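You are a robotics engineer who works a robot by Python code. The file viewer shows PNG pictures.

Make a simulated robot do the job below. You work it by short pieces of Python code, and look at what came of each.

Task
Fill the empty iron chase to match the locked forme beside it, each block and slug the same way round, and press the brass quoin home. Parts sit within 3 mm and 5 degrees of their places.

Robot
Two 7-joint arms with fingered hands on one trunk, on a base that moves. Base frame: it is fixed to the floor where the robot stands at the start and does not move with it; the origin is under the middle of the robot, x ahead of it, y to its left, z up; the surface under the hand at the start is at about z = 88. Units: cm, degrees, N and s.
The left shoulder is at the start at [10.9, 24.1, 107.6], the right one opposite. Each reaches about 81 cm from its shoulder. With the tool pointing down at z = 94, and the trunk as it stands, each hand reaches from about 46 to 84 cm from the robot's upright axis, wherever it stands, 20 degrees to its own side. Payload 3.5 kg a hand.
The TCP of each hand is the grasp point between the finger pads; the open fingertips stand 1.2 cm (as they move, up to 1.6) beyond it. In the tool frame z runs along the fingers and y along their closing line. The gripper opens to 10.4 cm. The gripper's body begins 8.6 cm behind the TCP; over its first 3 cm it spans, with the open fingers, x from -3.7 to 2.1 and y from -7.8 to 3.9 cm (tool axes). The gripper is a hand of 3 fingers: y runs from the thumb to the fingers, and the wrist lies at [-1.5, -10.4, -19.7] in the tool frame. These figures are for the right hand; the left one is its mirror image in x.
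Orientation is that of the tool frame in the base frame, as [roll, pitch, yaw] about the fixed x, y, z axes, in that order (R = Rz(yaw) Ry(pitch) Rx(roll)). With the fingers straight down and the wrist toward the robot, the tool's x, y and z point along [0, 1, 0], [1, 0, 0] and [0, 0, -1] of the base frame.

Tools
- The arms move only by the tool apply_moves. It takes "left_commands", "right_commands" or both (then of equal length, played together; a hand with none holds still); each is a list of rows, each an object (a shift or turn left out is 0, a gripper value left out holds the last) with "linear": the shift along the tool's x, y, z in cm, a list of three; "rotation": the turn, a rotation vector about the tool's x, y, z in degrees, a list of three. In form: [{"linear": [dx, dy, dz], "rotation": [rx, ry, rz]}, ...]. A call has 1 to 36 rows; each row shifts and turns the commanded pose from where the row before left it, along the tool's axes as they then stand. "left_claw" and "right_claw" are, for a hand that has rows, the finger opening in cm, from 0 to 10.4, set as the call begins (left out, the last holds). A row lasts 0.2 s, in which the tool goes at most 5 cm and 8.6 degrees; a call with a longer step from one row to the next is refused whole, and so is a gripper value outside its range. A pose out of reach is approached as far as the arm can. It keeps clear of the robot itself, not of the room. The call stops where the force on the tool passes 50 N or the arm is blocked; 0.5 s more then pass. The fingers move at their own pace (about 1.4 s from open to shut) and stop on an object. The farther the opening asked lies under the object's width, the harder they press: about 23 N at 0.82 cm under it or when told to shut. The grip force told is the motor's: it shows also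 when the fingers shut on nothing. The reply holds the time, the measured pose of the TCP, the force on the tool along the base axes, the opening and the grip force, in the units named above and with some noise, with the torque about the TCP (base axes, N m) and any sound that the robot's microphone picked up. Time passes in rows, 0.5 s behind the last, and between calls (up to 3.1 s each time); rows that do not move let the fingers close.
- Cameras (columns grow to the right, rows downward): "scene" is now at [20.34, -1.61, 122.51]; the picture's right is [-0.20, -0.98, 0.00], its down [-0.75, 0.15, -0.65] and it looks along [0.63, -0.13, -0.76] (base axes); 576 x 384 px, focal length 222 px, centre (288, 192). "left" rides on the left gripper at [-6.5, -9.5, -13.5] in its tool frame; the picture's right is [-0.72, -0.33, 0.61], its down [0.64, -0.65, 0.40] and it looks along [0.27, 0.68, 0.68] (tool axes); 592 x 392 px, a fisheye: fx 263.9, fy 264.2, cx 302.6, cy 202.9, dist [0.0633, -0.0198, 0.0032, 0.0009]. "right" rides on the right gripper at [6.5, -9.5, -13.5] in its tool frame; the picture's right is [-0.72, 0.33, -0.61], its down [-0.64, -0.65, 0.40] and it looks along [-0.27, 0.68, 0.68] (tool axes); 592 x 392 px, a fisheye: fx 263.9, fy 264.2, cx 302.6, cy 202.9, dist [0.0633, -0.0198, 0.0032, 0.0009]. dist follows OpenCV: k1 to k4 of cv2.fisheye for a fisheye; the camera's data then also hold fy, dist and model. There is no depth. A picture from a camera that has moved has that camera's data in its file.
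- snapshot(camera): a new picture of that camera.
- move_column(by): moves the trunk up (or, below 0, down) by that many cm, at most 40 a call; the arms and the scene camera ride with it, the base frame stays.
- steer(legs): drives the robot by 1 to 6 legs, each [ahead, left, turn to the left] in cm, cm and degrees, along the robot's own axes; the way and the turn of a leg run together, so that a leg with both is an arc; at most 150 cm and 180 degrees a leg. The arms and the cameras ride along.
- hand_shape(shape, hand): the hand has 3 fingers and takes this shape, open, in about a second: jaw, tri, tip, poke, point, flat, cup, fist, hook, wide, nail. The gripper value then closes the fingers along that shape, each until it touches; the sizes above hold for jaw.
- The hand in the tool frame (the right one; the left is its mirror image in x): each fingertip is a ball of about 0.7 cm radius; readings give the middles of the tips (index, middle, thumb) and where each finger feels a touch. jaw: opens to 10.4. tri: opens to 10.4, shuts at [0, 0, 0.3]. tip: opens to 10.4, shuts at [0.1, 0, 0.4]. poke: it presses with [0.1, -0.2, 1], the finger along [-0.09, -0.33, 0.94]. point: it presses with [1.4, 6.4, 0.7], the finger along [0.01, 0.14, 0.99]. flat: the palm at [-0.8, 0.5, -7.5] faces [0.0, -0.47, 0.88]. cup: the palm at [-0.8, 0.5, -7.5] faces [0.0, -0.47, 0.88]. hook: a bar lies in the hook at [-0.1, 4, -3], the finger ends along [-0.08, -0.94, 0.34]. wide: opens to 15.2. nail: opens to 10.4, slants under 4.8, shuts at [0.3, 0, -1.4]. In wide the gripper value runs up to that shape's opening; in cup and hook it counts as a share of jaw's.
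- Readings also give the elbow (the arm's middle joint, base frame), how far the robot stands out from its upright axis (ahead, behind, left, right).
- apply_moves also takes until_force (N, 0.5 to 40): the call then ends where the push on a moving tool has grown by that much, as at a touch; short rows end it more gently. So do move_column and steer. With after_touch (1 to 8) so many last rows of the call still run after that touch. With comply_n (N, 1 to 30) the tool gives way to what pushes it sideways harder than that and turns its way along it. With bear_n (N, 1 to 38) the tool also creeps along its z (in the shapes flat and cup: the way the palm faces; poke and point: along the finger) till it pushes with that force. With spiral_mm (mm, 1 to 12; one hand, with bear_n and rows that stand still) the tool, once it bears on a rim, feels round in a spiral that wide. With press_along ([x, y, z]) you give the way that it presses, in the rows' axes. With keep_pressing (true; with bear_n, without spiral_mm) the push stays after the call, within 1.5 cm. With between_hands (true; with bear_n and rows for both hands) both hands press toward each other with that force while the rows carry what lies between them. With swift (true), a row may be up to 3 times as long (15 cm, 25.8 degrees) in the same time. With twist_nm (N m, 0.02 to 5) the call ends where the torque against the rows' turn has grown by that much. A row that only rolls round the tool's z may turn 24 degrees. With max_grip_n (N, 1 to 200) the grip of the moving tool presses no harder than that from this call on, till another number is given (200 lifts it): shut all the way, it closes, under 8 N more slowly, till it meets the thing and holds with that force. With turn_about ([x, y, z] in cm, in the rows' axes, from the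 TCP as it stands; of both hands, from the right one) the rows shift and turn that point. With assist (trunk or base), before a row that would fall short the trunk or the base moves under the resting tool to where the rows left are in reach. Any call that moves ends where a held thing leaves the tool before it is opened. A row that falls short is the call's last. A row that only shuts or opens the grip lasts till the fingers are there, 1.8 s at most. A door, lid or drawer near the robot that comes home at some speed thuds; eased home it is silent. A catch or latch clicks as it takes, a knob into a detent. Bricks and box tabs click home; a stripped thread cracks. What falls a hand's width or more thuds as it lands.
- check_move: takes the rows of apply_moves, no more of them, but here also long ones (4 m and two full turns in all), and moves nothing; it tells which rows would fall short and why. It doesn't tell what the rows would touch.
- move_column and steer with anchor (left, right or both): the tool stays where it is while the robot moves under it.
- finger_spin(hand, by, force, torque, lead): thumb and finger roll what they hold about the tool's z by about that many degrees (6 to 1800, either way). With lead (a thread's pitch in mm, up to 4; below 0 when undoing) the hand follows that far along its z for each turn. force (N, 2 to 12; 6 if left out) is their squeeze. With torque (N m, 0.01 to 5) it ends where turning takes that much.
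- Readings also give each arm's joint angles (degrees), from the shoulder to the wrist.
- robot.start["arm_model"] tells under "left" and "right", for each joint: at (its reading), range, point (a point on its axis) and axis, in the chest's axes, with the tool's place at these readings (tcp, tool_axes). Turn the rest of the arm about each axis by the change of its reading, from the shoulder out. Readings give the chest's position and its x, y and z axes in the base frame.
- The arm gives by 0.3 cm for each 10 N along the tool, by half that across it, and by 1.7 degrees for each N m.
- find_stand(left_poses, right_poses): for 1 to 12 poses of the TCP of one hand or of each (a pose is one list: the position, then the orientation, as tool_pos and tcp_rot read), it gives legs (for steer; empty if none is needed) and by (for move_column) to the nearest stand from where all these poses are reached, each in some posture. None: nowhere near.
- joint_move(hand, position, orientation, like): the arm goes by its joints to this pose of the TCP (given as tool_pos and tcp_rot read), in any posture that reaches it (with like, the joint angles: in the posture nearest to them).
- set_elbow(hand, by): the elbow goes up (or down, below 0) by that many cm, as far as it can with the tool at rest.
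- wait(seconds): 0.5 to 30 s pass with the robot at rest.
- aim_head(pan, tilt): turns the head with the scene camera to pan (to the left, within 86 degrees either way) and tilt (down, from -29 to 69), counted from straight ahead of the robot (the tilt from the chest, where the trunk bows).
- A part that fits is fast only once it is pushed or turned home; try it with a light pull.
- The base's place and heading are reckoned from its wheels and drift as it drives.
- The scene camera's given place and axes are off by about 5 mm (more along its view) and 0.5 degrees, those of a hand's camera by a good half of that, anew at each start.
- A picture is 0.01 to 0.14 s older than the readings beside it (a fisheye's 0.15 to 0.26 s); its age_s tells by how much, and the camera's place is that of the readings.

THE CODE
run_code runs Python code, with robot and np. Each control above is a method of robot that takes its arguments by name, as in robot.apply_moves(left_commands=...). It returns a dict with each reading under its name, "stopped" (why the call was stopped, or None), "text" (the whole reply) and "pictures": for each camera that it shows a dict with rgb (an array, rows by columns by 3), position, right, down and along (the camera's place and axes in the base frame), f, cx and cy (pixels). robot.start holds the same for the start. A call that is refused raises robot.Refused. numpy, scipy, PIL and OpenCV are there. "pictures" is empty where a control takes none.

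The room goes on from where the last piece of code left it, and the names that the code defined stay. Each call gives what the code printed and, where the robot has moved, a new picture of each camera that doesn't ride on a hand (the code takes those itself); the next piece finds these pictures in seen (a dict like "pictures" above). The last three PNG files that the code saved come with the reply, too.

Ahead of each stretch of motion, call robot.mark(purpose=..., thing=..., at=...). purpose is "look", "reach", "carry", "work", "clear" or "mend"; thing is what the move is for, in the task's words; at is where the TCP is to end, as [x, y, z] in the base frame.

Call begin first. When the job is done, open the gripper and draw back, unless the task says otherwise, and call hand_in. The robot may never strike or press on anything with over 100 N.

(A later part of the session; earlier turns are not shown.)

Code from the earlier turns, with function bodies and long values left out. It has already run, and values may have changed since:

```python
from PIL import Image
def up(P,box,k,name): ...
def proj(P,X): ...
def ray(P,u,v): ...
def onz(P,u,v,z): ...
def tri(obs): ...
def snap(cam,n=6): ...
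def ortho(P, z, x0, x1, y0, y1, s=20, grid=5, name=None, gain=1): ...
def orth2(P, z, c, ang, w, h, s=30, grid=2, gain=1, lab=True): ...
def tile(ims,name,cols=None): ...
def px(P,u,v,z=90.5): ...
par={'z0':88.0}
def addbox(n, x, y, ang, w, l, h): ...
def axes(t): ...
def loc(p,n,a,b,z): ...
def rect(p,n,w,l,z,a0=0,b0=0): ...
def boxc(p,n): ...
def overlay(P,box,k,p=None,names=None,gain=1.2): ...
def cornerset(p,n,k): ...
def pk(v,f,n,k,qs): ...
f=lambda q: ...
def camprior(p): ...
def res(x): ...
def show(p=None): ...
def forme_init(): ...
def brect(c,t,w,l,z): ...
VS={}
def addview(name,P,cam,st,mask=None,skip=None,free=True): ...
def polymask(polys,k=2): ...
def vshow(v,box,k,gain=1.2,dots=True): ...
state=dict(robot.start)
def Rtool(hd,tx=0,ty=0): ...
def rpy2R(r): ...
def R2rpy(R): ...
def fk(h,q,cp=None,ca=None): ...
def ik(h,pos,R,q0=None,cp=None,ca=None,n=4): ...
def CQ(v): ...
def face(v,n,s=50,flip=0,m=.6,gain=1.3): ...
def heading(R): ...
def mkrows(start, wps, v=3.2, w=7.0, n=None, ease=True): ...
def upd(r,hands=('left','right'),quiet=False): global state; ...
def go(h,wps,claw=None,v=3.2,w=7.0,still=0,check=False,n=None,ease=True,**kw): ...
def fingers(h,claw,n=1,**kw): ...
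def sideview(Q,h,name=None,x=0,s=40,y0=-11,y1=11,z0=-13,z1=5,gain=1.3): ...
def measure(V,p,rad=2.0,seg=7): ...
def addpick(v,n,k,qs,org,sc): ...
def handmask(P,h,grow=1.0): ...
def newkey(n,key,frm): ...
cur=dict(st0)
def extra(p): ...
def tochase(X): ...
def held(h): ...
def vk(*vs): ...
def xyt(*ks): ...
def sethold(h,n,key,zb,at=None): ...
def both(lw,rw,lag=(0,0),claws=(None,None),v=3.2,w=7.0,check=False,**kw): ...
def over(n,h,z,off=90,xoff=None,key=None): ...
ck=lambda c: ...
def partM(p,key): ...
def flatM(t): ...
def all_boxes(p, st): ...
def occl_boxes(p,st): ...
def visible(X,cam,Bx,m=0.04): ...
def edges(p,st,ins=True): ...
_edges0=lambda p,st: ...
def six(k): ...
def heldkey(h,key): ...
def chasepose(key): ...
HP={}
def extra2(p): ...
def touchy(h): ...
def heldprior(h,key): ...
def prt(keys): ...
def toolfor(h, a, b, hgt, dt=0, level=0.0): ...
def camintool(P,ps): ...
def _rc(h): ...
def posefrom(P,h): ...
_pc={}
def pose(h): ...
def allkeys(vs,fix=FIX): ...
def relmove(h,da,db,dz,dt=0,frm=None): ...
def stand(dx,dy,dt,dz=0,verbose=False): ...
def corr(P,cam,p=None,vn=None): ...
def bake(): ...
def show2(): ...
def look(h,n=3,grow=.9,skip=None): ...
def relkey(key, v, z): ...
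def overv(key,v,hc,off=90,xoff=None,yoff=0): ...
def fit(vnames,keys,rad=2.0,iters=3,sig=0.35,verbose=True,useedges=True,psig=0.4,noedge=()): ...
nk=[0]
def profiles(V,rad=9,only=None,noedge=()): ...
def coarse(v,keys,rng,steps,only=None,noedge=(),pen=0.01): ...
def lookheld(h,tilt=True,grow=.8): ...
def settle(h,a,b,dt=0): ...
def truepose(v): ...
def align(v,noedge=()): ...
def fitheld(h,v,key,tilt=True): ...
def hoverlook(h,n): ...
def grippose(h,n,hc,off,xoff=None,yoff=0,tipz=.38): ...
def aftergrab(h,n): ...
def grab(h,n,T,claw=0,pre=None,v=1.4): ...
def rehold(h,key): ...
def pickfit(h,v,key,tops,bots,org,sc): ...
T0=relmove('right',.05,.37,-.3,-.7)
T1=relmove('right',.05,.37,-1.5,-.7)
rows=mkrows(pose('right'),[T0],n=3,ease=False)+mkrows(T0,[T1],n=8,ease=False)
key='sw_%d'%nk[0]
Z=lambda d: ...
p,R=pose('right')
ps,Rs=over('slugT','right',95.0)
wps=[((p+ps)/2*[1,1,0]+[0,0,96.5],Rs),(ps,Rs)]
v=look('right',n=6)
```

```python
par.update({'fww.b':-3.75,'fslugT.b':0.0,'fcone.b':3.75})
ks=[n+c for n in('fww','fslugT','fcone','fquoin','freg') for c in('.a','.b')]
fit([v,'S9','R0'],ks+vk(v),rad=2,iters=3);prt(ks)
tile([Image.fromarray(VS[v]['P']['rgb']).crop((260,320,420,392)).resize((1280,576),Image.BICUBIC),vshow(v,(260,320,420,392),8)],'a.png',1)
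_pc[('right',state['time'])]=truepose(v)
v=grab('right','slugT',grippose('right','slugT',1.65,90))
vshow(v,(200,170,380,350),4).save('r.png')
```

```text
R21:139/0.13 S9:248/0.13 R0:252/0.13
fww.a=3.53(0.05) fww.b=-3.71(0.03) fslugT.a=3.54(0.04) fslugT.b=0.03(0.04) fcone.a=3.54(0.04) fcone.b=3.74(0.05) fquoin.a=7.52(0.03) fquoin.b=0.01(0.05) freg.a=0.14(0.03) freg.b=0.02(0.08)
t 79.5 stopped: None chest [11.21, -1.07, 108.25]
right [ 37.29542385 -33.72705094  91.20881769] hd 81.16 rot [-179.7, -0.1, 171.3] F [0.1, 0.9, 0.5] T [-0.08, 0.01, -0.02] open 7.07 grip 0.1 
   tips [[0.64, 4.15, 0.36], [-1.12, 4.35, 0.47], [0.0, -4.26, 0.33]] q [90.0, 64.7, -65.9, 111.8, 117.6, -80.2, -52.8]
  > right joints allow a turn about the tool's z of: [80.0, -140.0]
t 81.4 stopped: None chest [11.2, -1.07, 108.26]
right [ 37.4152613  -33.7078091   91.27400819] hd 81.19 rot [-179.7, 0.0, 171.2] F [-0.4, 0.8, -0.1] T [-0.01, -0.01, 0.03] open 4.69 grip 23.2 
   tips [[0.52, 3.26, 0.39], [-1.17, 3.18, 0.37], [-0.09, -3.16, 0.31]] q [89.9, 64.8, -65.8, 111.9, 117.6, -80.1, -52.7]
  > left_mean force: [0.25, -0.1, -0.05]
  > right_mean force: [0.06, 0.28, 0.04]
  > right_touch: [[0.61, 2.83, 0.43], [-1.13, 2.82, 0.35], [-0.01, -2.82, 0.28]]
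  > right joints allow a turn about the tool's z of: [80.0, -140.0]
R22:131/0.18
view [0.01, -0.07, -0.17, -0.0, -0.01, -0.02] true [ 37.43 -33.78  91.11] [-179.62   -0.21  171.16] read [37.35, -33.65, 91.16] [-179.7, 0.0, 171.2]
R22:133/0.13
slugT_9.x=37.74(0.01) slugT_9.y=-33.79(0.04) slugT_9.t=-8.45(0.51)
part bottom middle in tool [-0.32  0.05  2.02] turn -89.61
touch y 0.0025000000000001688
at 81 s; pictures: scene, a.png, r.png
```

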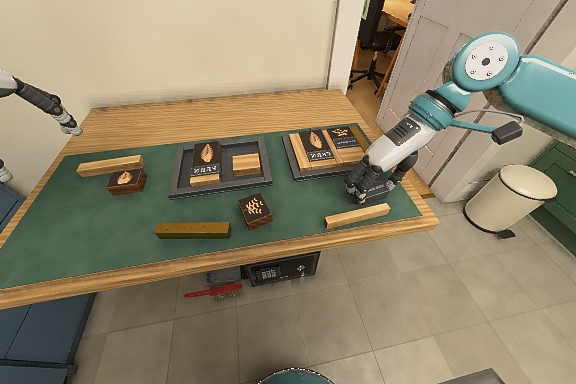

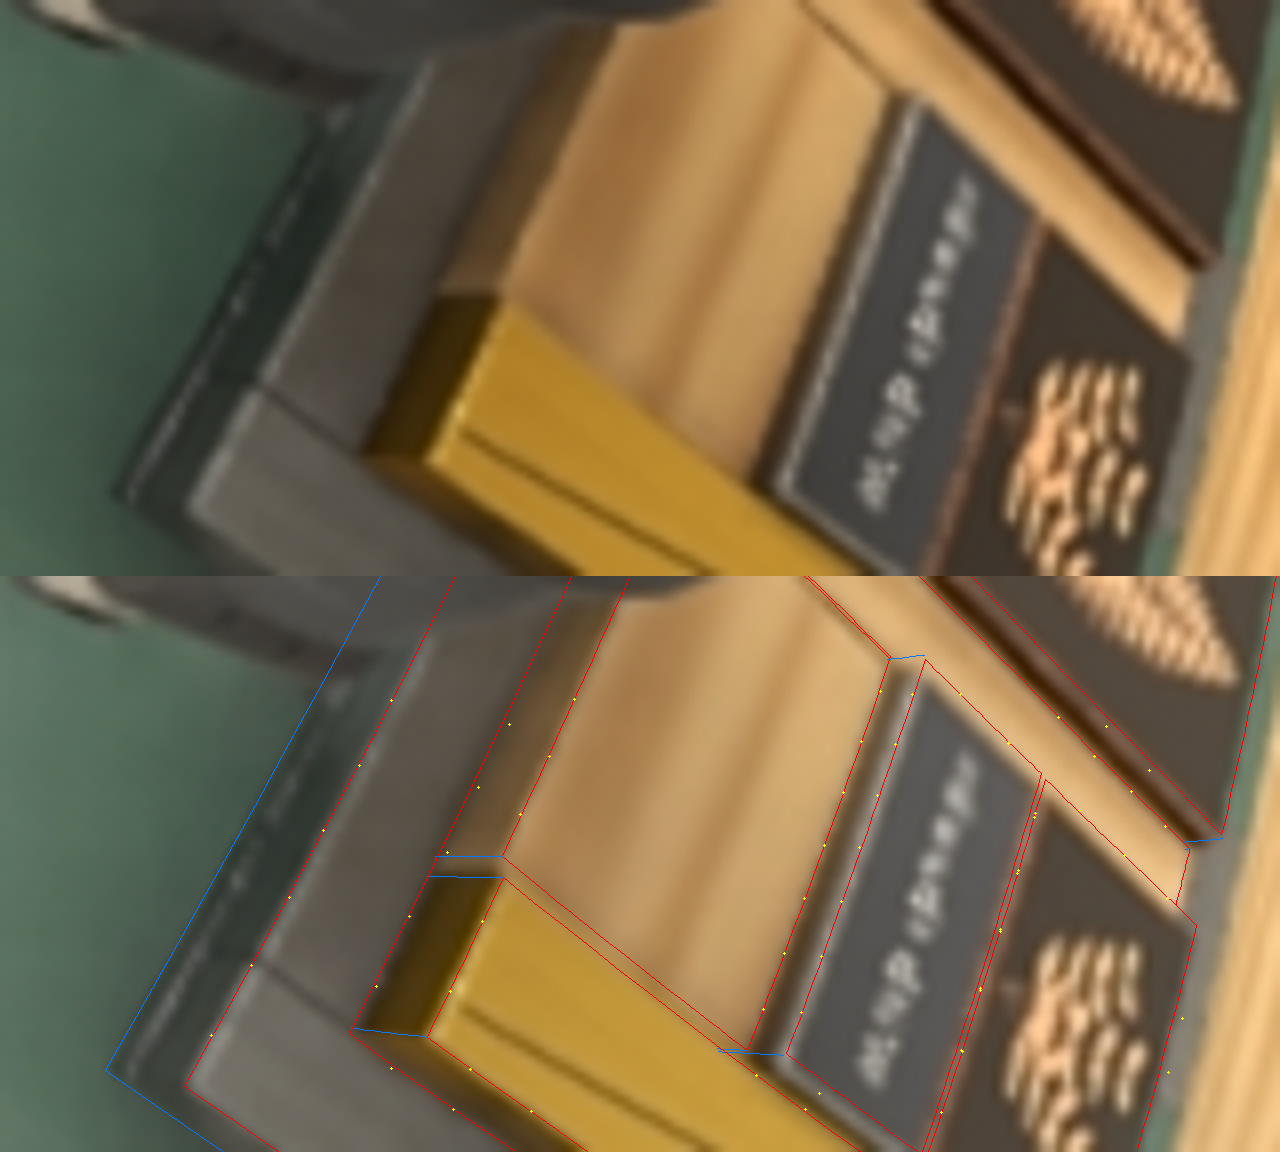

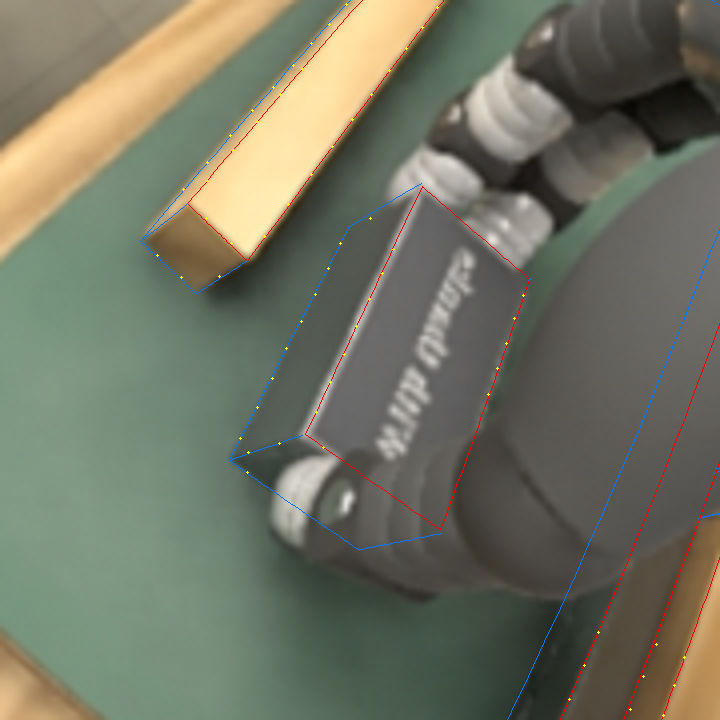

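```python
p,R=pose('right');T=toolfor('right',5.3,2.6,0.9);print(T[0],heading(T[1]))
robot.mark(purpose='carry',thing='text slug',at=T[0].tolist())
wps=[(p+[0.2,0.1,3.0],R),(p+[5,4,4.4],R),(T[0]*[1,1,0]+[-3.5,-2,95.4],T[1]),(T[0]+[0,0,1.8],T[1]),T]
go('right',wps,v=2.5,w=5.5)
v,key=lookheld('right',grow=.8)
vshow(v,(130,130,420,392),4).save('r.png')
```

```text
[ 60.4627909  -17.06328704  92.39793694] 71.27284402114087
t 84.8 stopped: None chest [11.34, -1.17, 108.09]
right [ 60.35294336 -16.77501301  92.48935324] hd 71.37 rot [-179.7, 0.0, 161.4] F [-0.6, -0.9, -2.8] T [0.0, -0.01, 0.0] open 4.61 grip 23.6 
   tips [[0.52, 3.26, 0.39], [-1.17, 3.18, 0.37], [-0.09, -3.16, 0.31]] q [101.6, 12.6, -73.9, 60.3, 104.7, -75.0, -43.7]
  > right_touch: [[0.66, 2.77, 0.4], [-1.14, 2.8, 0.33], [0.02, -2.8, 0.32]]
  > right joints allow a turn about the tool's z of: [160.0, -20.0]
R23:365/0.20
view [0.07, -0.18, 0.1, 0.08, 0.11, -0.08] true [ 60.41 -16.95  92.58] [-179.77   -0.27  161.29] read [60.51, -16.81, 92.59] [-179.7, 0.0, 161.4]
by hand pose (array([5.22, 2.5 ]), 'turn 0.02', 'dz 1.08 ra -0.1 rb 0.1')
R23:386/0.20
R23:399/0.20
by picture (array([5.27, 2.49]), 'turn -0.77', 'dz 1.05 ra -1.1 rb -0.3') [0.05, 0.06, 0.61, 0.07, 0.71, 1.1]
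at 85 s; pictures: scene, r.png
```

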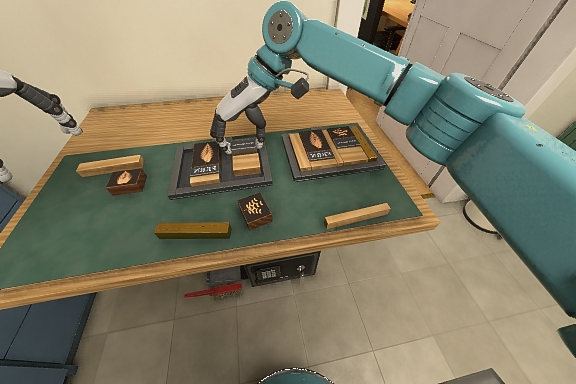

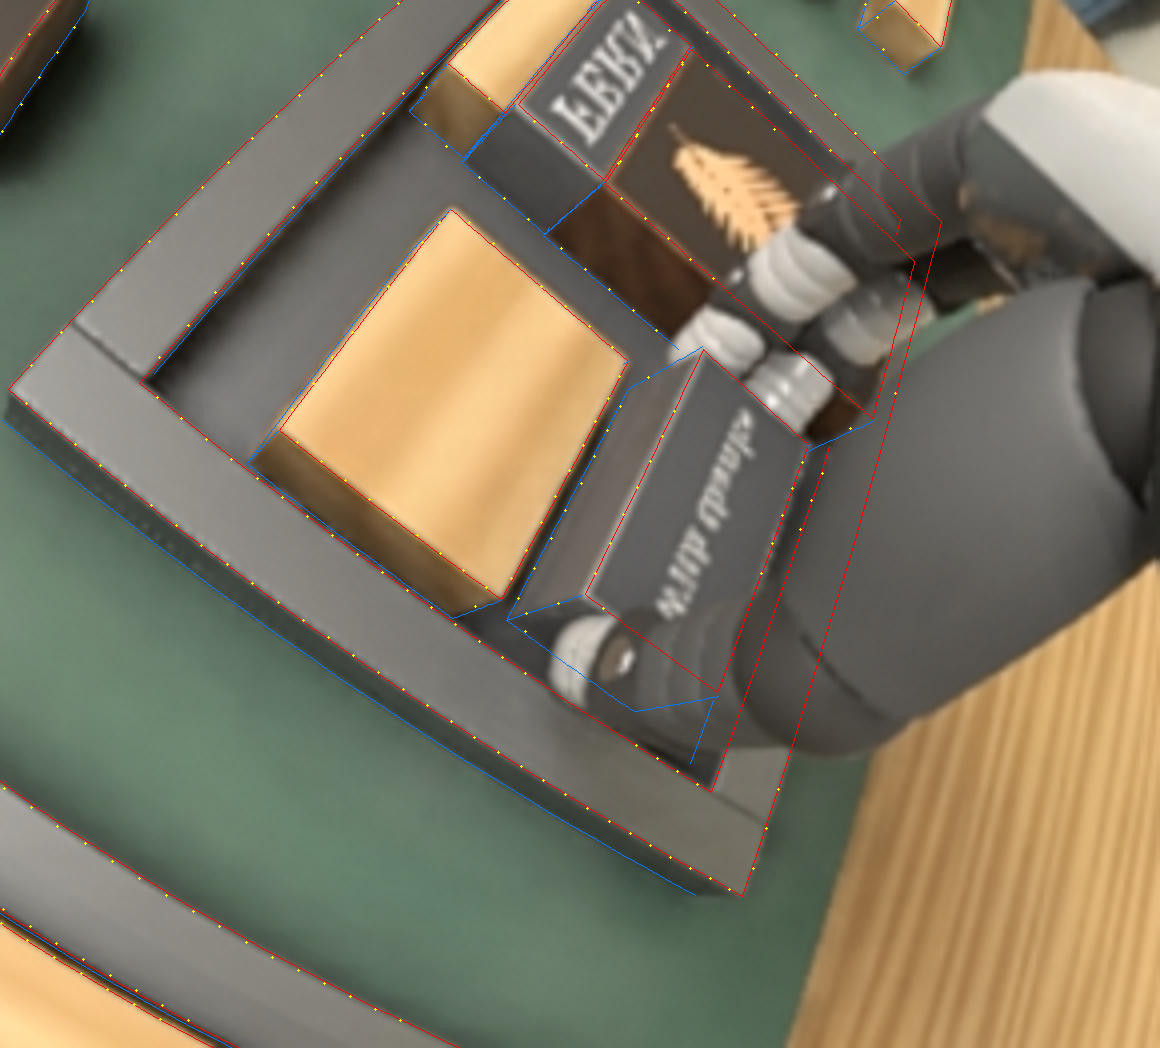

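```python
T0=relmove('right',.05,-.45,-.55,.4);T1=relmove('right',.05,-2.3,-.55,.4);T2=relmove('right',.05,-2.9,-.55,.4)
robot.mark(purpose='work',thing='text slug',at=T2[0].tolist())
rows=mkrows(pose('right'),[T0],n=2,ease=False)+mkrows(T0,[T1],n=5,ease=False)+mkrows(T1,[T2],n=5,ease=False)
upd(robot.apply_moves(right_commands=rows,until_force=3),('right',))
nk[0]+=1;newkey('ww','ww_%d'%nk[0],cur['ww'][0]);cur['ww']=('ww_%d'%nk[0],'ch');X=loc(par,'ch',5.33,-3.83,0);par[cur['ww'][0]+'.x'],par[cur['ww'][0]+'.y']=float(X[0]),float(X[1])
v,key=lookheld('right',grow=.8);fit([v],xyt(cur['ww'][0]),rad=2.5,iters=2);print('ww',chasepose(cur['ww'][0]))
vshow(v,(130,130,420,392),4).save('r.png')
```

```text
t 88.0 stopped: stopped in row 12 (right hand): the force on the tool changed by as much as was asked; the commanded pose now lies on the row's line, as far along as the tool got chest [11.33, -1.17, 108.12]
right [ 57.81925228 -16.17195935  91.79696713] hd 71.67 rot [-179.7, 0.0, 161.6] F [0.5, -0.4, -2.4] T [0.0, -0.02, -0.03] open 4.61 grip 22.8 
   tips [[0.52, 3.26, 0.39], [-1.17, 3.18, 0.37], [-0.1, -3.3, 0.28]] q [100.6, 17.2, -75.3, 71.4, 104.2, -72.2, -38.1]
  > right_touch: [[0.57, 2.76, 0.44], [-1.07, 2.84, 0.36], [-0.1, -2.8, 0.32]]
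  > right joints allow a turn about the tool's z of: [180.0, -40.0]
  > stopped in row 12 (right hand): the force on the tool changed by as much as was asked; the commanded pose now lies on the row's line, as far along as the tool got
R24:326/0.20
view [-0.01, -0.05, -0.05, 0.05, -0.03, 0.01] true [ 57.81 -16.21  91.76] [-1.7979e+02 -1.6000e-01  1.6168e+02] read [57.68, -16.19, 91.85] [-179.7, 0.0, 161.6]
by hand pose (array([ 5.33, -0.19]), 'turn 0.41', 'dz 0.26 ra 0.0 rb 0.2')
R24:330/0.18
R24:334/0.18
by picture (array([ 5.38, -0.17]), 'turn 0.33', 'dz 0.26 ra -1.0 rb -0.1') [0.09, 0.1, 1.02, 0.1, 1.52, 1.83]
R24:329/0.13
ww (array([ 5.31, -3.83]), 'turn 0.12', 'dz 0.00 ra 0.0 rb 0.0')
at 88 s; pictures: scene, r.png
```

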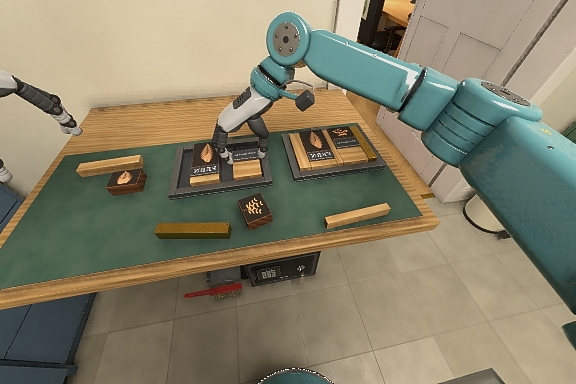

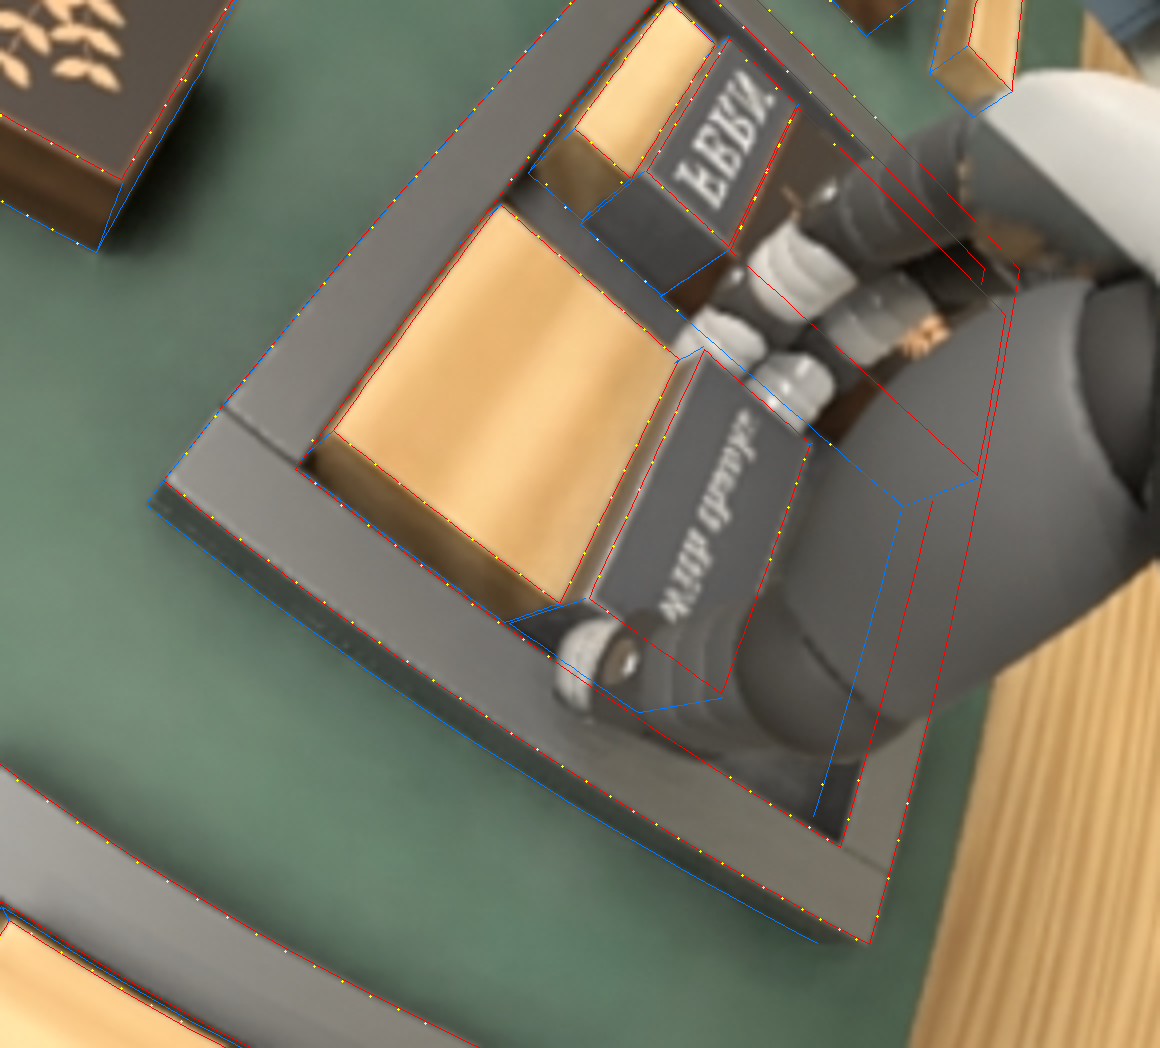

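```python
T=relmove('right',0,0.03,-.35)
robot.mark(purpose='carry',thing='text slug',at=T[0].tolist())
go('right',[T],n=3,ease=False,until_force=3)
p,R=pose('right')
robot.mark(purpose='clear',thing='text slug',at=(p+[0,0,3]).tolist())
fingers('right',6.4)
v=settle('right',5.35,-.15)
p,R=pose('right');pc,Rc=over('cone','right',95.0)
wps=[(p+[0,0,2.4],R),((p+pc)/2*[1,1,0]+[0,0,96],Rtool(35)),(pc,Rc)]
go('right',wps+[(pc-[0,0,4],Rc)],check=True)
vshow(v,(130,130,420,392),3).save('r.png')
```

```text
t 89.3 stopped: stopped in row 3 (right hand): the force on the tool changed by as much as was asked; the commanded pose now lies on the row's line, as far along as the tool got chest [11.32, -1.17, 108.12]
right [ 57.85553518 -16.1737953   91.75173932] hd 71.71 rot [-179.5, 0.0, 161.8] F [-0.3, -0.7, -1.9] T [-0.03, 0.01, -0.01] open 4.61 grip 22.7 
   tips [[0.52, 3.26, 0.39], [-1.17, 3.18, 0.37], [-0.1, -3.3, 0.28]] q [100.5, 17.0, -75.2, 71.1, 104.1, -72.3, -38.2]
  > right_touch: [[0.66, 2.85, 0.4], [-1.04, 2.8, 0.36], [-0.09, -2.79, 0.31]]
  > right joints allow a turn about the tool's z of: [180.0, -40.0]
  > stopped in row 3 (right hand): the force on the tool changed by as much as was asked; the commanded pose now lies on the row's line, as far along as the tool got
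t 90.7 stopped: None chest [11.3, -1.16, 108.12]
right [ 57.93393451 -16.14972165  91.82797285] hd 71.73 rot [-179.7, -0.1, 161.8] F [-0.9, 0.0, -0.5] T [0.02, -0.02, 0.03] open 6.45 grip 0.0 
   tips [[0.61, 3.86, 0.36], [-1.17, 3.9, 0.35], [0.0, -4.0, 0.22]] q [100.5, 17.1, -75.2, 71.1, 104.1, -72.3, -38.3]
  > left_mean force: [0.02, -0.17, -0.01]
  > right_mean force: [0.19, -0.15, -0.38]
  > right joints allow a turn about the tool's z of: [180.0, -40.0]
R25:322/0.19
view [-0.06, -0.07, -0.11, 0.04, 0.08, 0.02] true [ 57.85 -16.2   91.71] [-1.7975e+02 -1.6000e-01  1.6175e+02] read [57.71, -16.19, 91.8] [-179.7, -0.1, 161.8]
R25:323/0.13
slugT (array([ 5.33, -0.09]), 'turn 0.24', 'dz 0.00 ra 0.0 rb 0.0')
15 every row is in reach
right fingertips at the last pose, as now bent (base frame): [[48.7, -11.7, 90.7], [48.6, -13.4, 90.7], [40.8, -11.9, 90.8]]
at 91 s; pictures: scene, r.png
```

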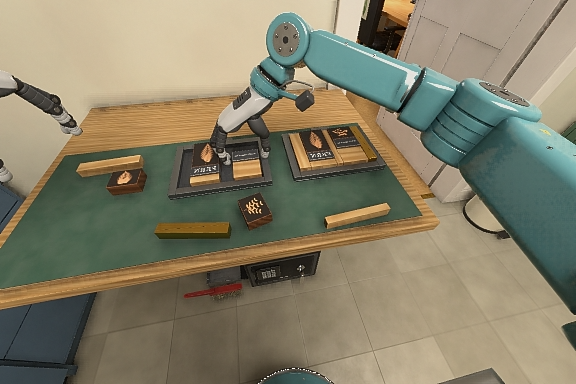

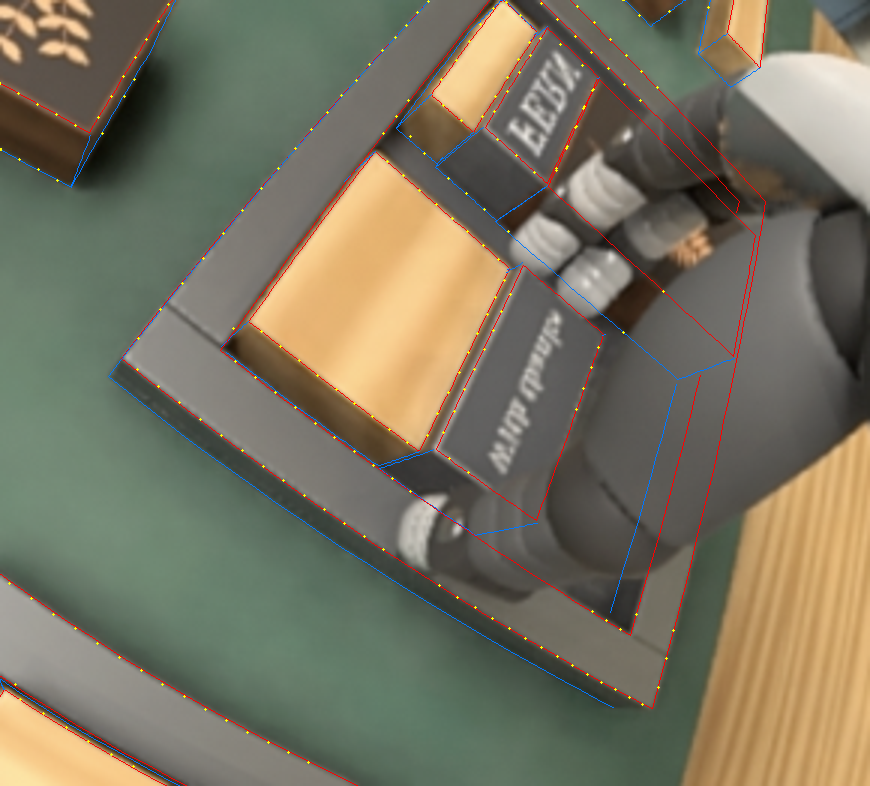

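```python
robot.mark(purpose='reach',thing='sprig block',at=pc.tolist())
go('right',wps,v=2.6)
v=hoverlook('right','cone')
vshow(v,(0,60,420,392),2.5).save('r0.png')
v=grab('right','cone',grippose('right','cone',1.7,90),pre=6.9,v=1.2)
if v: vshow(v,(200,170,400,370),4).save('r.png')
```

```text
t 93.9 stopped: None chest [11.33, -1.16, 108.07]
right [ 44.80015832 -12.17216741  94.9878349 ] hd -3.05 rot [179.7, -0.2, 87.0] F [0.6, 0.0, -0.5] T [0.0, 0.0, 0.0] open 6.45 grip 0.1 
   tips [[0.61, 3.86, 0.36], [-1.17, 3.9, 0.35], [0.0, -4.0, 0.22]] q [116.4, 20.2, -85.7, 125.9, 66.8, -90.7, 91.0]
  > right joints allow a turn about the tool's z of: [130.0, -230.0]
R26:286/0.19
view [-0.06, -0.11, 0.02, -0.1, -0.0, 0.5] true [ 44.81 -12.22  95.02] [179.63  -0.19  87.46] read [44.83, -12.02, 95.01] [179.7, -0.2, 87.0]
R26:286/0.14
cone moved [-0.01  0.01  0.03]
t 96.0 stopped: None chest [11.28, -1.08, 108.02]
right [ 44.80251426 -12.24626203  91.20529664] hd -3.55 rot [180.0, 0.1, 86.6] F [-0.1, 0.4, -0.1] T [-0.01, 0.0, -0.03] open 6.78 grip 0.0 
   tips [[0.62, 4.1, 0.36], [-1.18, 4.05, 0.39], [0.09, -4.22, 0.29]] q [113.5, 19.6, -90.6, 127.0, 61.4, -89.3, 93.9]
  > right joints allow a turn about the tool's z of: [120.0, -240.0]
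t 97.5 stopped: None chest [11.28, -1.08, 108.02]
right [ 44.80452172 -12.24620664  91.16989936] hd -3.55 rot [-179.9, 0.1, 86.6] F [0.5, 0.7, 0.1] T [0.0, 0.0, 0.04] open 4.69 grip 22.9 
   tips [[0.54, 3.11, 0.45], [-1.11, 3.18, 0.37], [0.04, -3.29, 0.29]] q [113.5, 19.6, -90.6, 127.0, 61.4, -89.3, 93.9]
  > left_mean force: [-0.05, 0.1, -0.19]
  > right_mean force: [0.23, -0.03, -0.07]
  > right_touch: [[0.61, 2.73, 0.4], [-1.13, 2.79, 0.36], [0.0, -2.82, 0.37]]
  > right joints allow a turn about the tool's z of: [120.0, -240.0]
R27:269/0.20
view [-0.12, 0.05, -0.06, 0.01, -0.02, 0.02] true [ 44.69 -12.19  91.11] [-179.92    0.2    86.47] read [44.85, -12.03, 91.29] [-179.9, 0.1, 86.6]
R27:275/0.13
cone_14.x=44.63(0.03) cone_14.y=-12.38(0.01) cone_14.t=-92.46(0.39)
part bottom middle in tool [-0.18 -0.04  2.03] turn -88.93
touch y -0.030000000000000027
at 98 s; pictures: scene, r0.png, r.png
```

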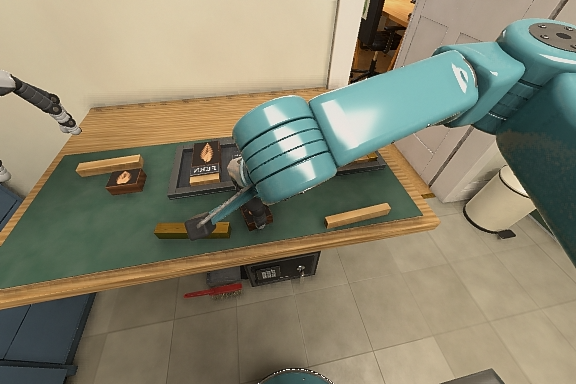

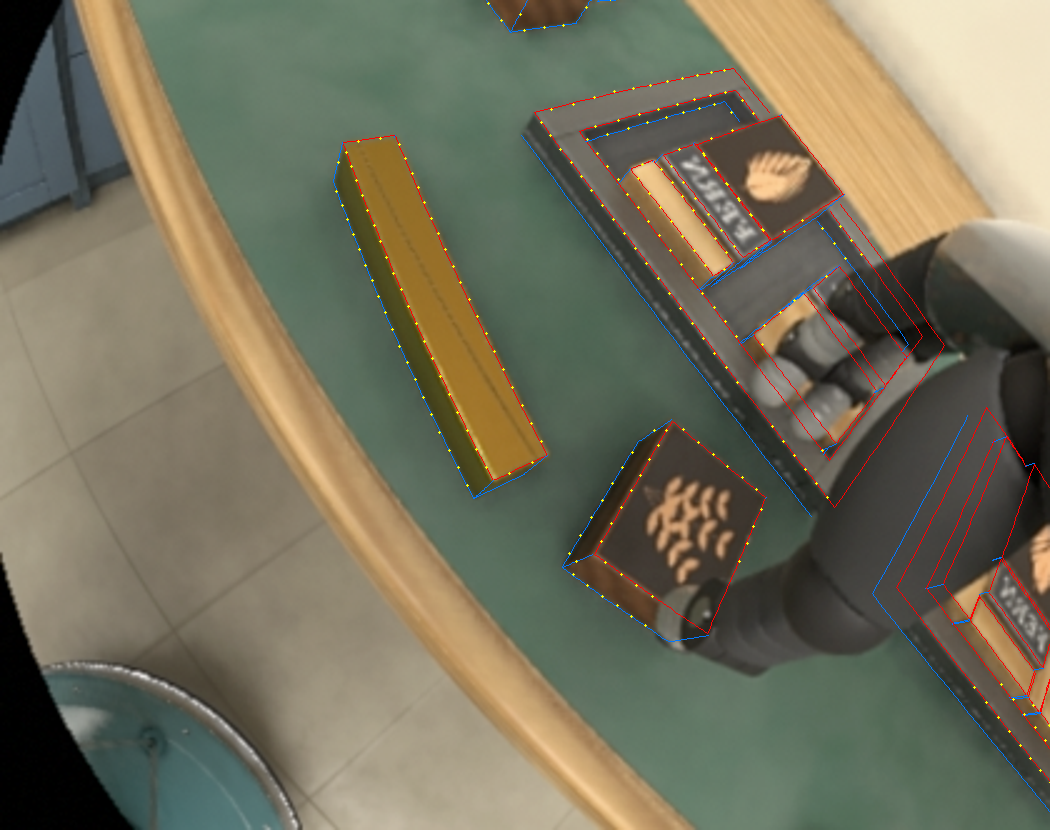

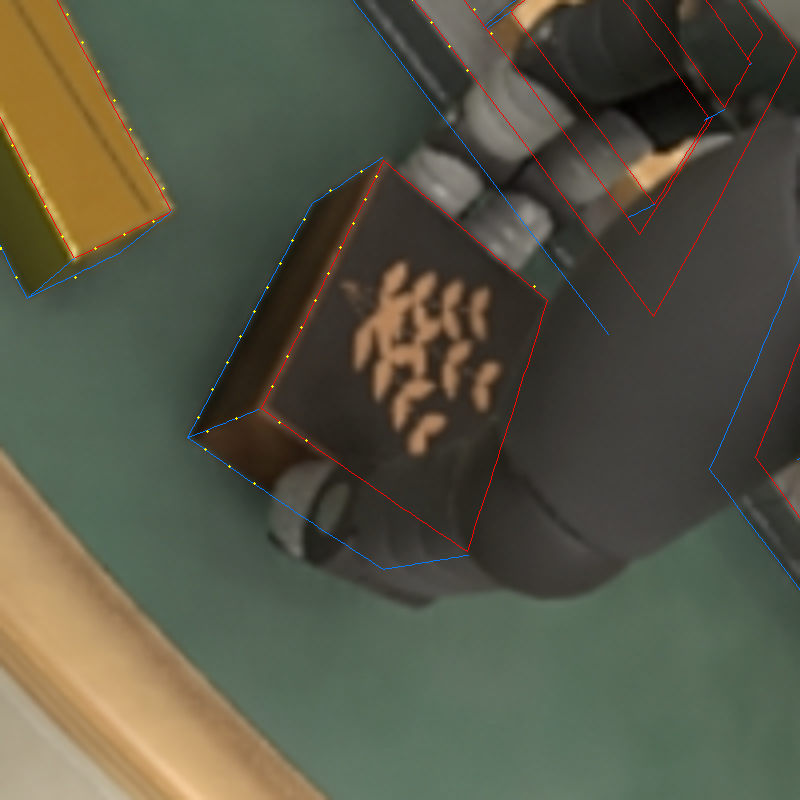

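```python
p,R=pose('right');T=toolfor('right',5.33,4.15,1.5);print(T[0],heading(T[1]))
robot.mark(purpose='carry',thing='sprig block',at=T[0].tolist())
wps=[(p+[0.3,0,2.8],Rtool(0)),(p+[6,-1.5,4.3],Rtool(30)),(T[0]*[1,1,0]+[-1.5,.5,95.1],Rtool(66)),(T[0]+[0,0,1.2],T[1]),T]
go('right',wps,v=2.4,w=5.5)
v,key=lookheld('right',grow=.8)
vshow(v,(130,130,420,392),4).save('r.png')
```

```text
[ 62.08753509 -17.52873877  93.00952735] 70.59102802190255
t 101.3 stopped: None chest [11.17, -1.1, 108.4]
right [ 62.21096912 -17.66078488  93.04952529] hd 70.22 rot [179.8, 0.0, 160.2] F [-0.5, 0.0, 0.0] T [-0.03, 0.0, 0.01] open 4.58 grip 24.0 
   tips [[0.54, 3.11, 0.45], [-1.12, 3.01, 0.39], [0.07, -3.28, 0.34]] q [102.2, 9.0, -72.9, 51.1, 105.2, -76.3, -48.2]
  > right_touch: [[0.6, 2.73, 0.37], [-1.09, 2.76, 0.39], [0.04, -2.78, 0.26]]
  > right joints allow a turn about the tool's z of: [160.0, -10.0]
R28:368/0.19
view [0.03, 0.04, 0.08, 0.23, 0.09, 0.06] true [ 62.22 -17.55  93.15] [179.58  -0.25 160.28] read [62.14, -17.56, 93.0] [179.8, 0.0, 160.2]
by hand pose (array([5.3 , 4.27]), 'turn -0.31', 'dz 1.64 ra -0.4 rb 0.5')
R28:374/0.18
R28:392/0.19
by picture (array([5.27, 4.32]), 'turn -1.48', 'dz 1.64 ra 0.4 rb 1.0') [0.05, 0.05, 0.35, 0.07, 0.64, 0.75]
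at 101 s; pictures: scene, r.png
```

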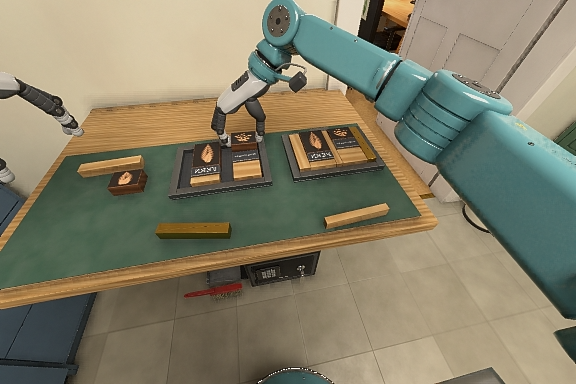

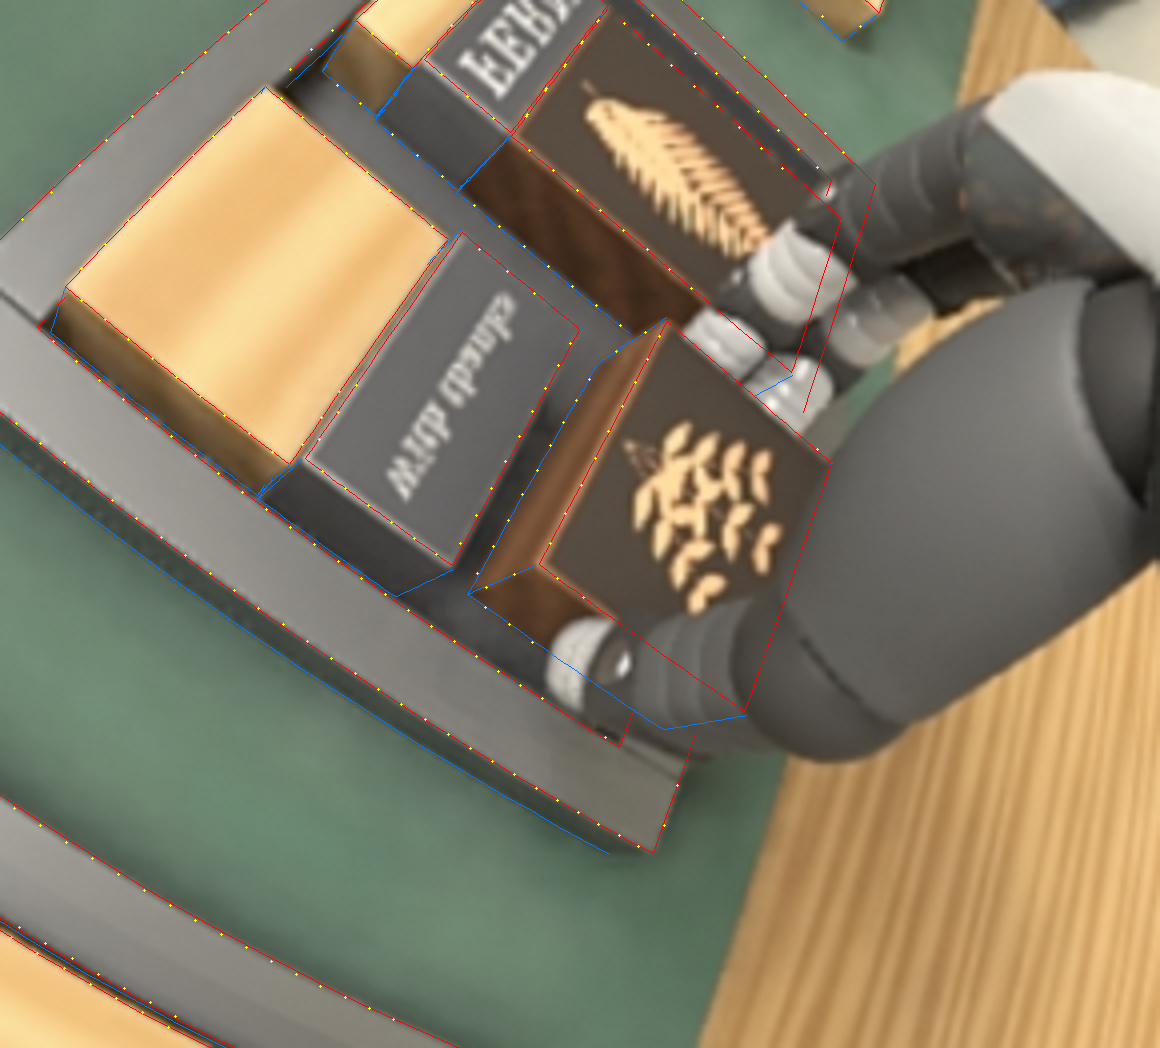

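```python
rehold('right',key)
T0=relmove('right',.05,-.64,-.3,1.5);T1=relmove('right',.05,-.64,-1.65,1.5)
robot.mark(purpose='carry',thing='sprig block',at=T1[0].tolist())
rows=mkrows(pose('right'),[T0],n=3,ease=False)+mkrows(T0,[T1],n=8,ease=False)
upd(robot.apply_moves(right_commands=rows,until_force=3),('right',))
v,key=lookheld('right',grow=.8)
vshow(v,(130,130,420,392),4).save('r.png')
```

```text
in tool [-0.22 -0.01  2.02] up [ 0.011 -0.011 -1.   ] turn -90.11
t 104.0 stopped: stopped in row 11 (right hand): the force on the tool changed by as much as was asked; the commanded pose now lies on the row's line, as far along as the tool got chest [11.17, -1.09, 108.37]
right [ 61.5622214  -17.33700164  91.77452662] hd 71.59 rot [179.9, -0.1, 161.7] F [-0.7, 0.5, 0.8] T [-0.05, 0.04, 0.0] open 4.55 grip 22.9 
   tips [[0.54, 3.11, 0.45], [-1.04, 3.22, 0.34], [-0.04, -3.31, 0.32]] q [101.4, 10.3, -74.8, 53.8, 106.4, -74.9, -48.7]
  > right_touch: [[0.55, 2.65, 0.37], [-1.14, 2.68, 0.42], [0.02, -2.79, 0.25]]
  > right joints allow a turn about the tool's z of: [160.0, -20.0]
  > stopped in row 11 (right hand): the force on the tool changed by as much as was asked; the commanded pose now lies on the row's line, as far along as the tool got
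R29:359/0.20
view [0.03, -0.07, -0.03, -0.08, -0.03, 0.02] true [ 61.59 -17.42  91.74] [ 1.7993e+02 -1.0000e-01  1.6161e+02] read [61.54, -17.29, 91.91] [179.9, -0.1, 161.7]
by hand pose (array([5.34, 3.69]), 'turn -0.15', 'dz 0.24 ra 0.5 rb 0.7')
R29:364/0.20
R29:379/0.20
by picture (array([5.38, 3.72]), 'turn 0.35', 'dz 0.25 ra 0.4 rb 0.4') [0.25, 0.16, 0.93, 0.08, 4.87, 2.08]
at 104 s; pictures: scene, r.png
```

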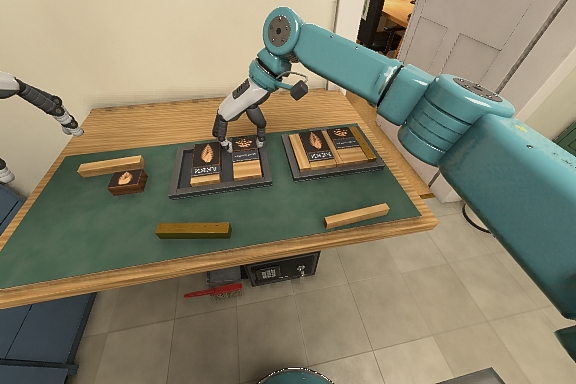

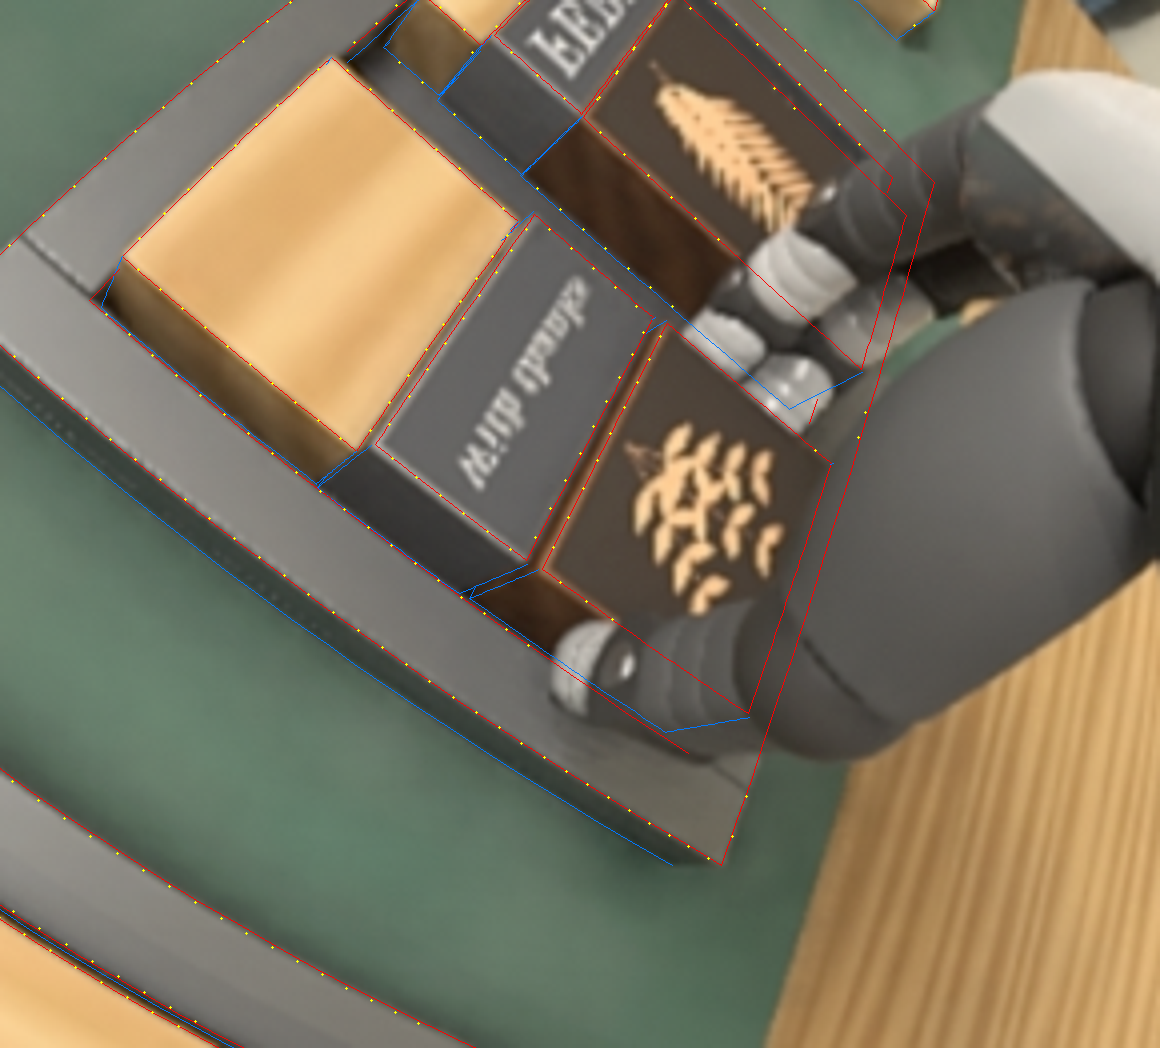

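```python
p,R=pose('right')
robot.mark(purpose='clear',thing='sprig block',at=(p+[0,0,3]).tolist())
fingers('right',6.4)
v=settle('right',5.35,3.7)
vshow(v,(130,130,420,392),3).save('r.png')
p,R=pose('right');pr,Rr=over('reg','right',95.0,off=0,xoff=-.25);pa,Ra=over('A','left',95.0,off=-180,xoff=.25)
rw=[(p+[0,0,2.5],R),((p+pr)/2*[1,1,0]+[0,0,96.5],Rr),(pr,Rr)]
lw=[((pose('left')[0]+pa)/2+[0,1,1],Rtool(-80)),(pa,Ra)]
both(lw,rw,check=True)
go('left',lw+[(pa-[0,0,4.3],Ra),(pa,Ra),(loc(par,'ch',-7.2,0,95),Rtool(-18.3)),(loc(par,'ch',-7.2,0,91.8),Rtool(-18.3))],check=True,v=4.5,w=8)
print(ik('left',pa-[0,0,4.3],Ra,q0=state['left_joint angles']))
```

```text
t 105.4 stopped: None chest [11.17, -1.1, 108.37]
right [ 61.5544633  -17.32327954  91.76838324] hd 71.61 rot [179.8, -0.1, 161.7] F [-0.3, 0.2, 0.3] T [-0.04, 0.0, -0.01] open 6.49 grip 0.1 
   tips [[0.57, 3.82, 0.4], [-1.07, 3.92, 0.34], [-0.04, -4.12, 0.36]] q [101.4, 10.4, -74.7, 53.9, 106.4, -74.9, -48.7]
  > left_mean force: [-0.11, 0.13, 0.1]
  > right_mean force: [-0.03, 0.11, 0.31]
  > right_touch: [-, -, [0.37, -4.55, 1.15]]
  > right joints allow a turn about the tool's z of: [160.0, -20.0]
R30:350/0.20
view [0.0, -0.08, -0.05, -0.03, -0.09, 0.02] true [ 61.58 -17.41  91.73] [ 1.7978e+02 -8.0000e-02  1.6163e+02] read [61.53, -17.29, 91.9] [179.8, -0.1, 161.7]
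R30:363/0.25
cone (array([5.38, 3.67]), 'turn -0.05', 'dz 0.00 ra 0.0 rb 0.0')
12 every row is in reach
left fingertips at the last pose, as now bent (base frame): [[69.0, 4.9, 94.6], [70.6, 4.4, 94.6], [72.4, 14.8, 94.7]]
right fingertips at the last pose, as now bent (base frame): [[35.2, -23.9, 94.8], [36.9, -24.4, 94.8], [33.9, -31.9, 94.9]]
23 every row is in reach
left fingertips at the last pose, as now bent (base frame): [[67.2, -6.6, 91.4], [67.7, -5.0, 91.4], [57.4, -2.7, 91.5]]
(array([101.68721204,  40.44551872, -77.76966591,  51.78988038,
       117.79607957, -87.864909  , -75.24498914]), np.float64(0.0018854043204982007), np.float64(27.13509099808526), array([ 49.37994407,  30.11184809, 107.38758743]))
at 105 s; pictures: scene, r.png
```

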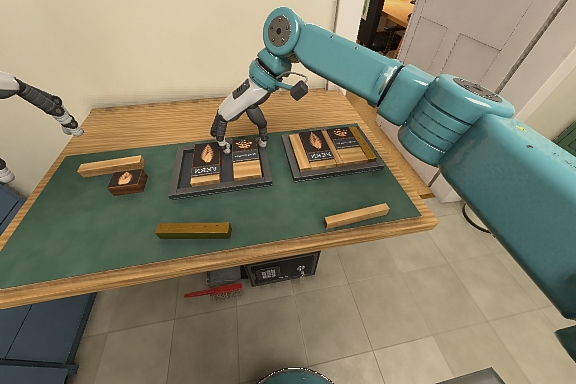

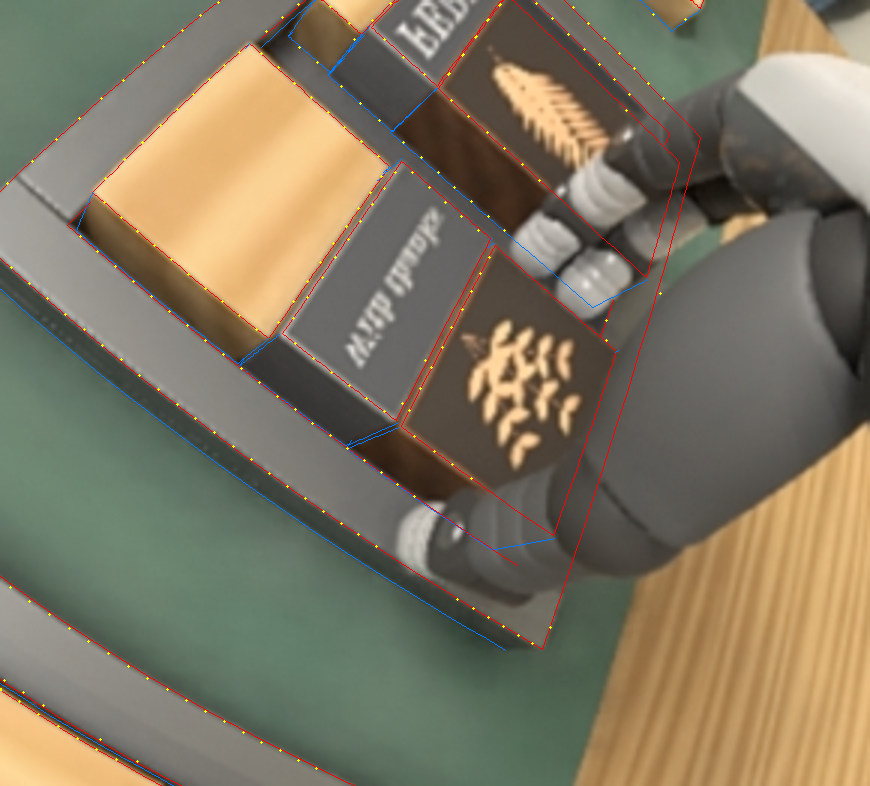

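```python
robot.mark(purpose='reach',thing='thick wood strip',at=pa.tolist())
both(lw,rw,claws=(10.4,None),v=3.0)
upd(robot.hand_shape(shape='wide',hand='left'),('left',))
v=hoverlook('left','A');S10=snap('scene',4)
vshow(v,(150,60,592,392),2.8).save('l.png');sideview(corr(S10,'scene'),'left','s.png')
```

```text
t 108.5 stopped: None chest [11.05, -1.06, 108.66]
left [70.93753904  9.51460521 95.00385888] hd -105.35 rot [179.9, 0.0, -15.4] F [0.5, -0.6, 0.9] T [0.0, 0.0, 0.0] open 9.95 grip 0.1 
   tips [[-0.66, 5.9, 0.39], [1.06, 5.95, 0.48], [0.05, -5.88, 0.19]] q [108.2, 39.2, -82.9, 48.7, 122.1, -90.4, -74.8]
right [ 34.89070474 -28.12303011  95.03364743] hd 76.32 rot [-179.7, -0.1, 166.4] F [1.0, -1.0, 0.2] T [0.0, 0.01, -0.03] open 6.48 grip 0.1 
   tips [[0.57, 3.82, 0.4], [-1.07, 3.92, 0.34], [0.02, -4.02, 0.32]] q [93.3, 63.8, -63.2, 124.1, 116.1, -76.1, -33.6]
  > left joints allow a turn about the tool's z of: [20.0, -210.0]
  > right joints allow a turn about the tool's z of: [50.0, -160.0]
t 109.4 stopped: None chest [11.04, -1.06, 108.66]
left [70.93769956  9.52883076 95.02325837] hd -105.32 rot [179.9, 0.0, -15.3] F [-0.5, 0.6, 0.7] T [0.0, 0.01, -0.03] open 14.99 grip 0.0 
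   tips [[-0.65, 8.14, -1.36], [1.2, 8.12, -1.11], [-0.08, -8.3, -1.35]] q [108.2, 39.2, -82.9, 48.7, 122.1, -90.4, -74.7]
L31:268/0.08
view [-0.06, 0.16, -0.08, 0.1, 0.14, 0.05] true [70.85  9.71 94.91] [179.99   0.24 -15.27] read [70.88, 9.73, 95.03] [179.9, 0.0, -15.3]
L31:267/0.13
A moved [-0.    0.   -0.02]
at 109 s; pictures: scene, l.png, s.png
```

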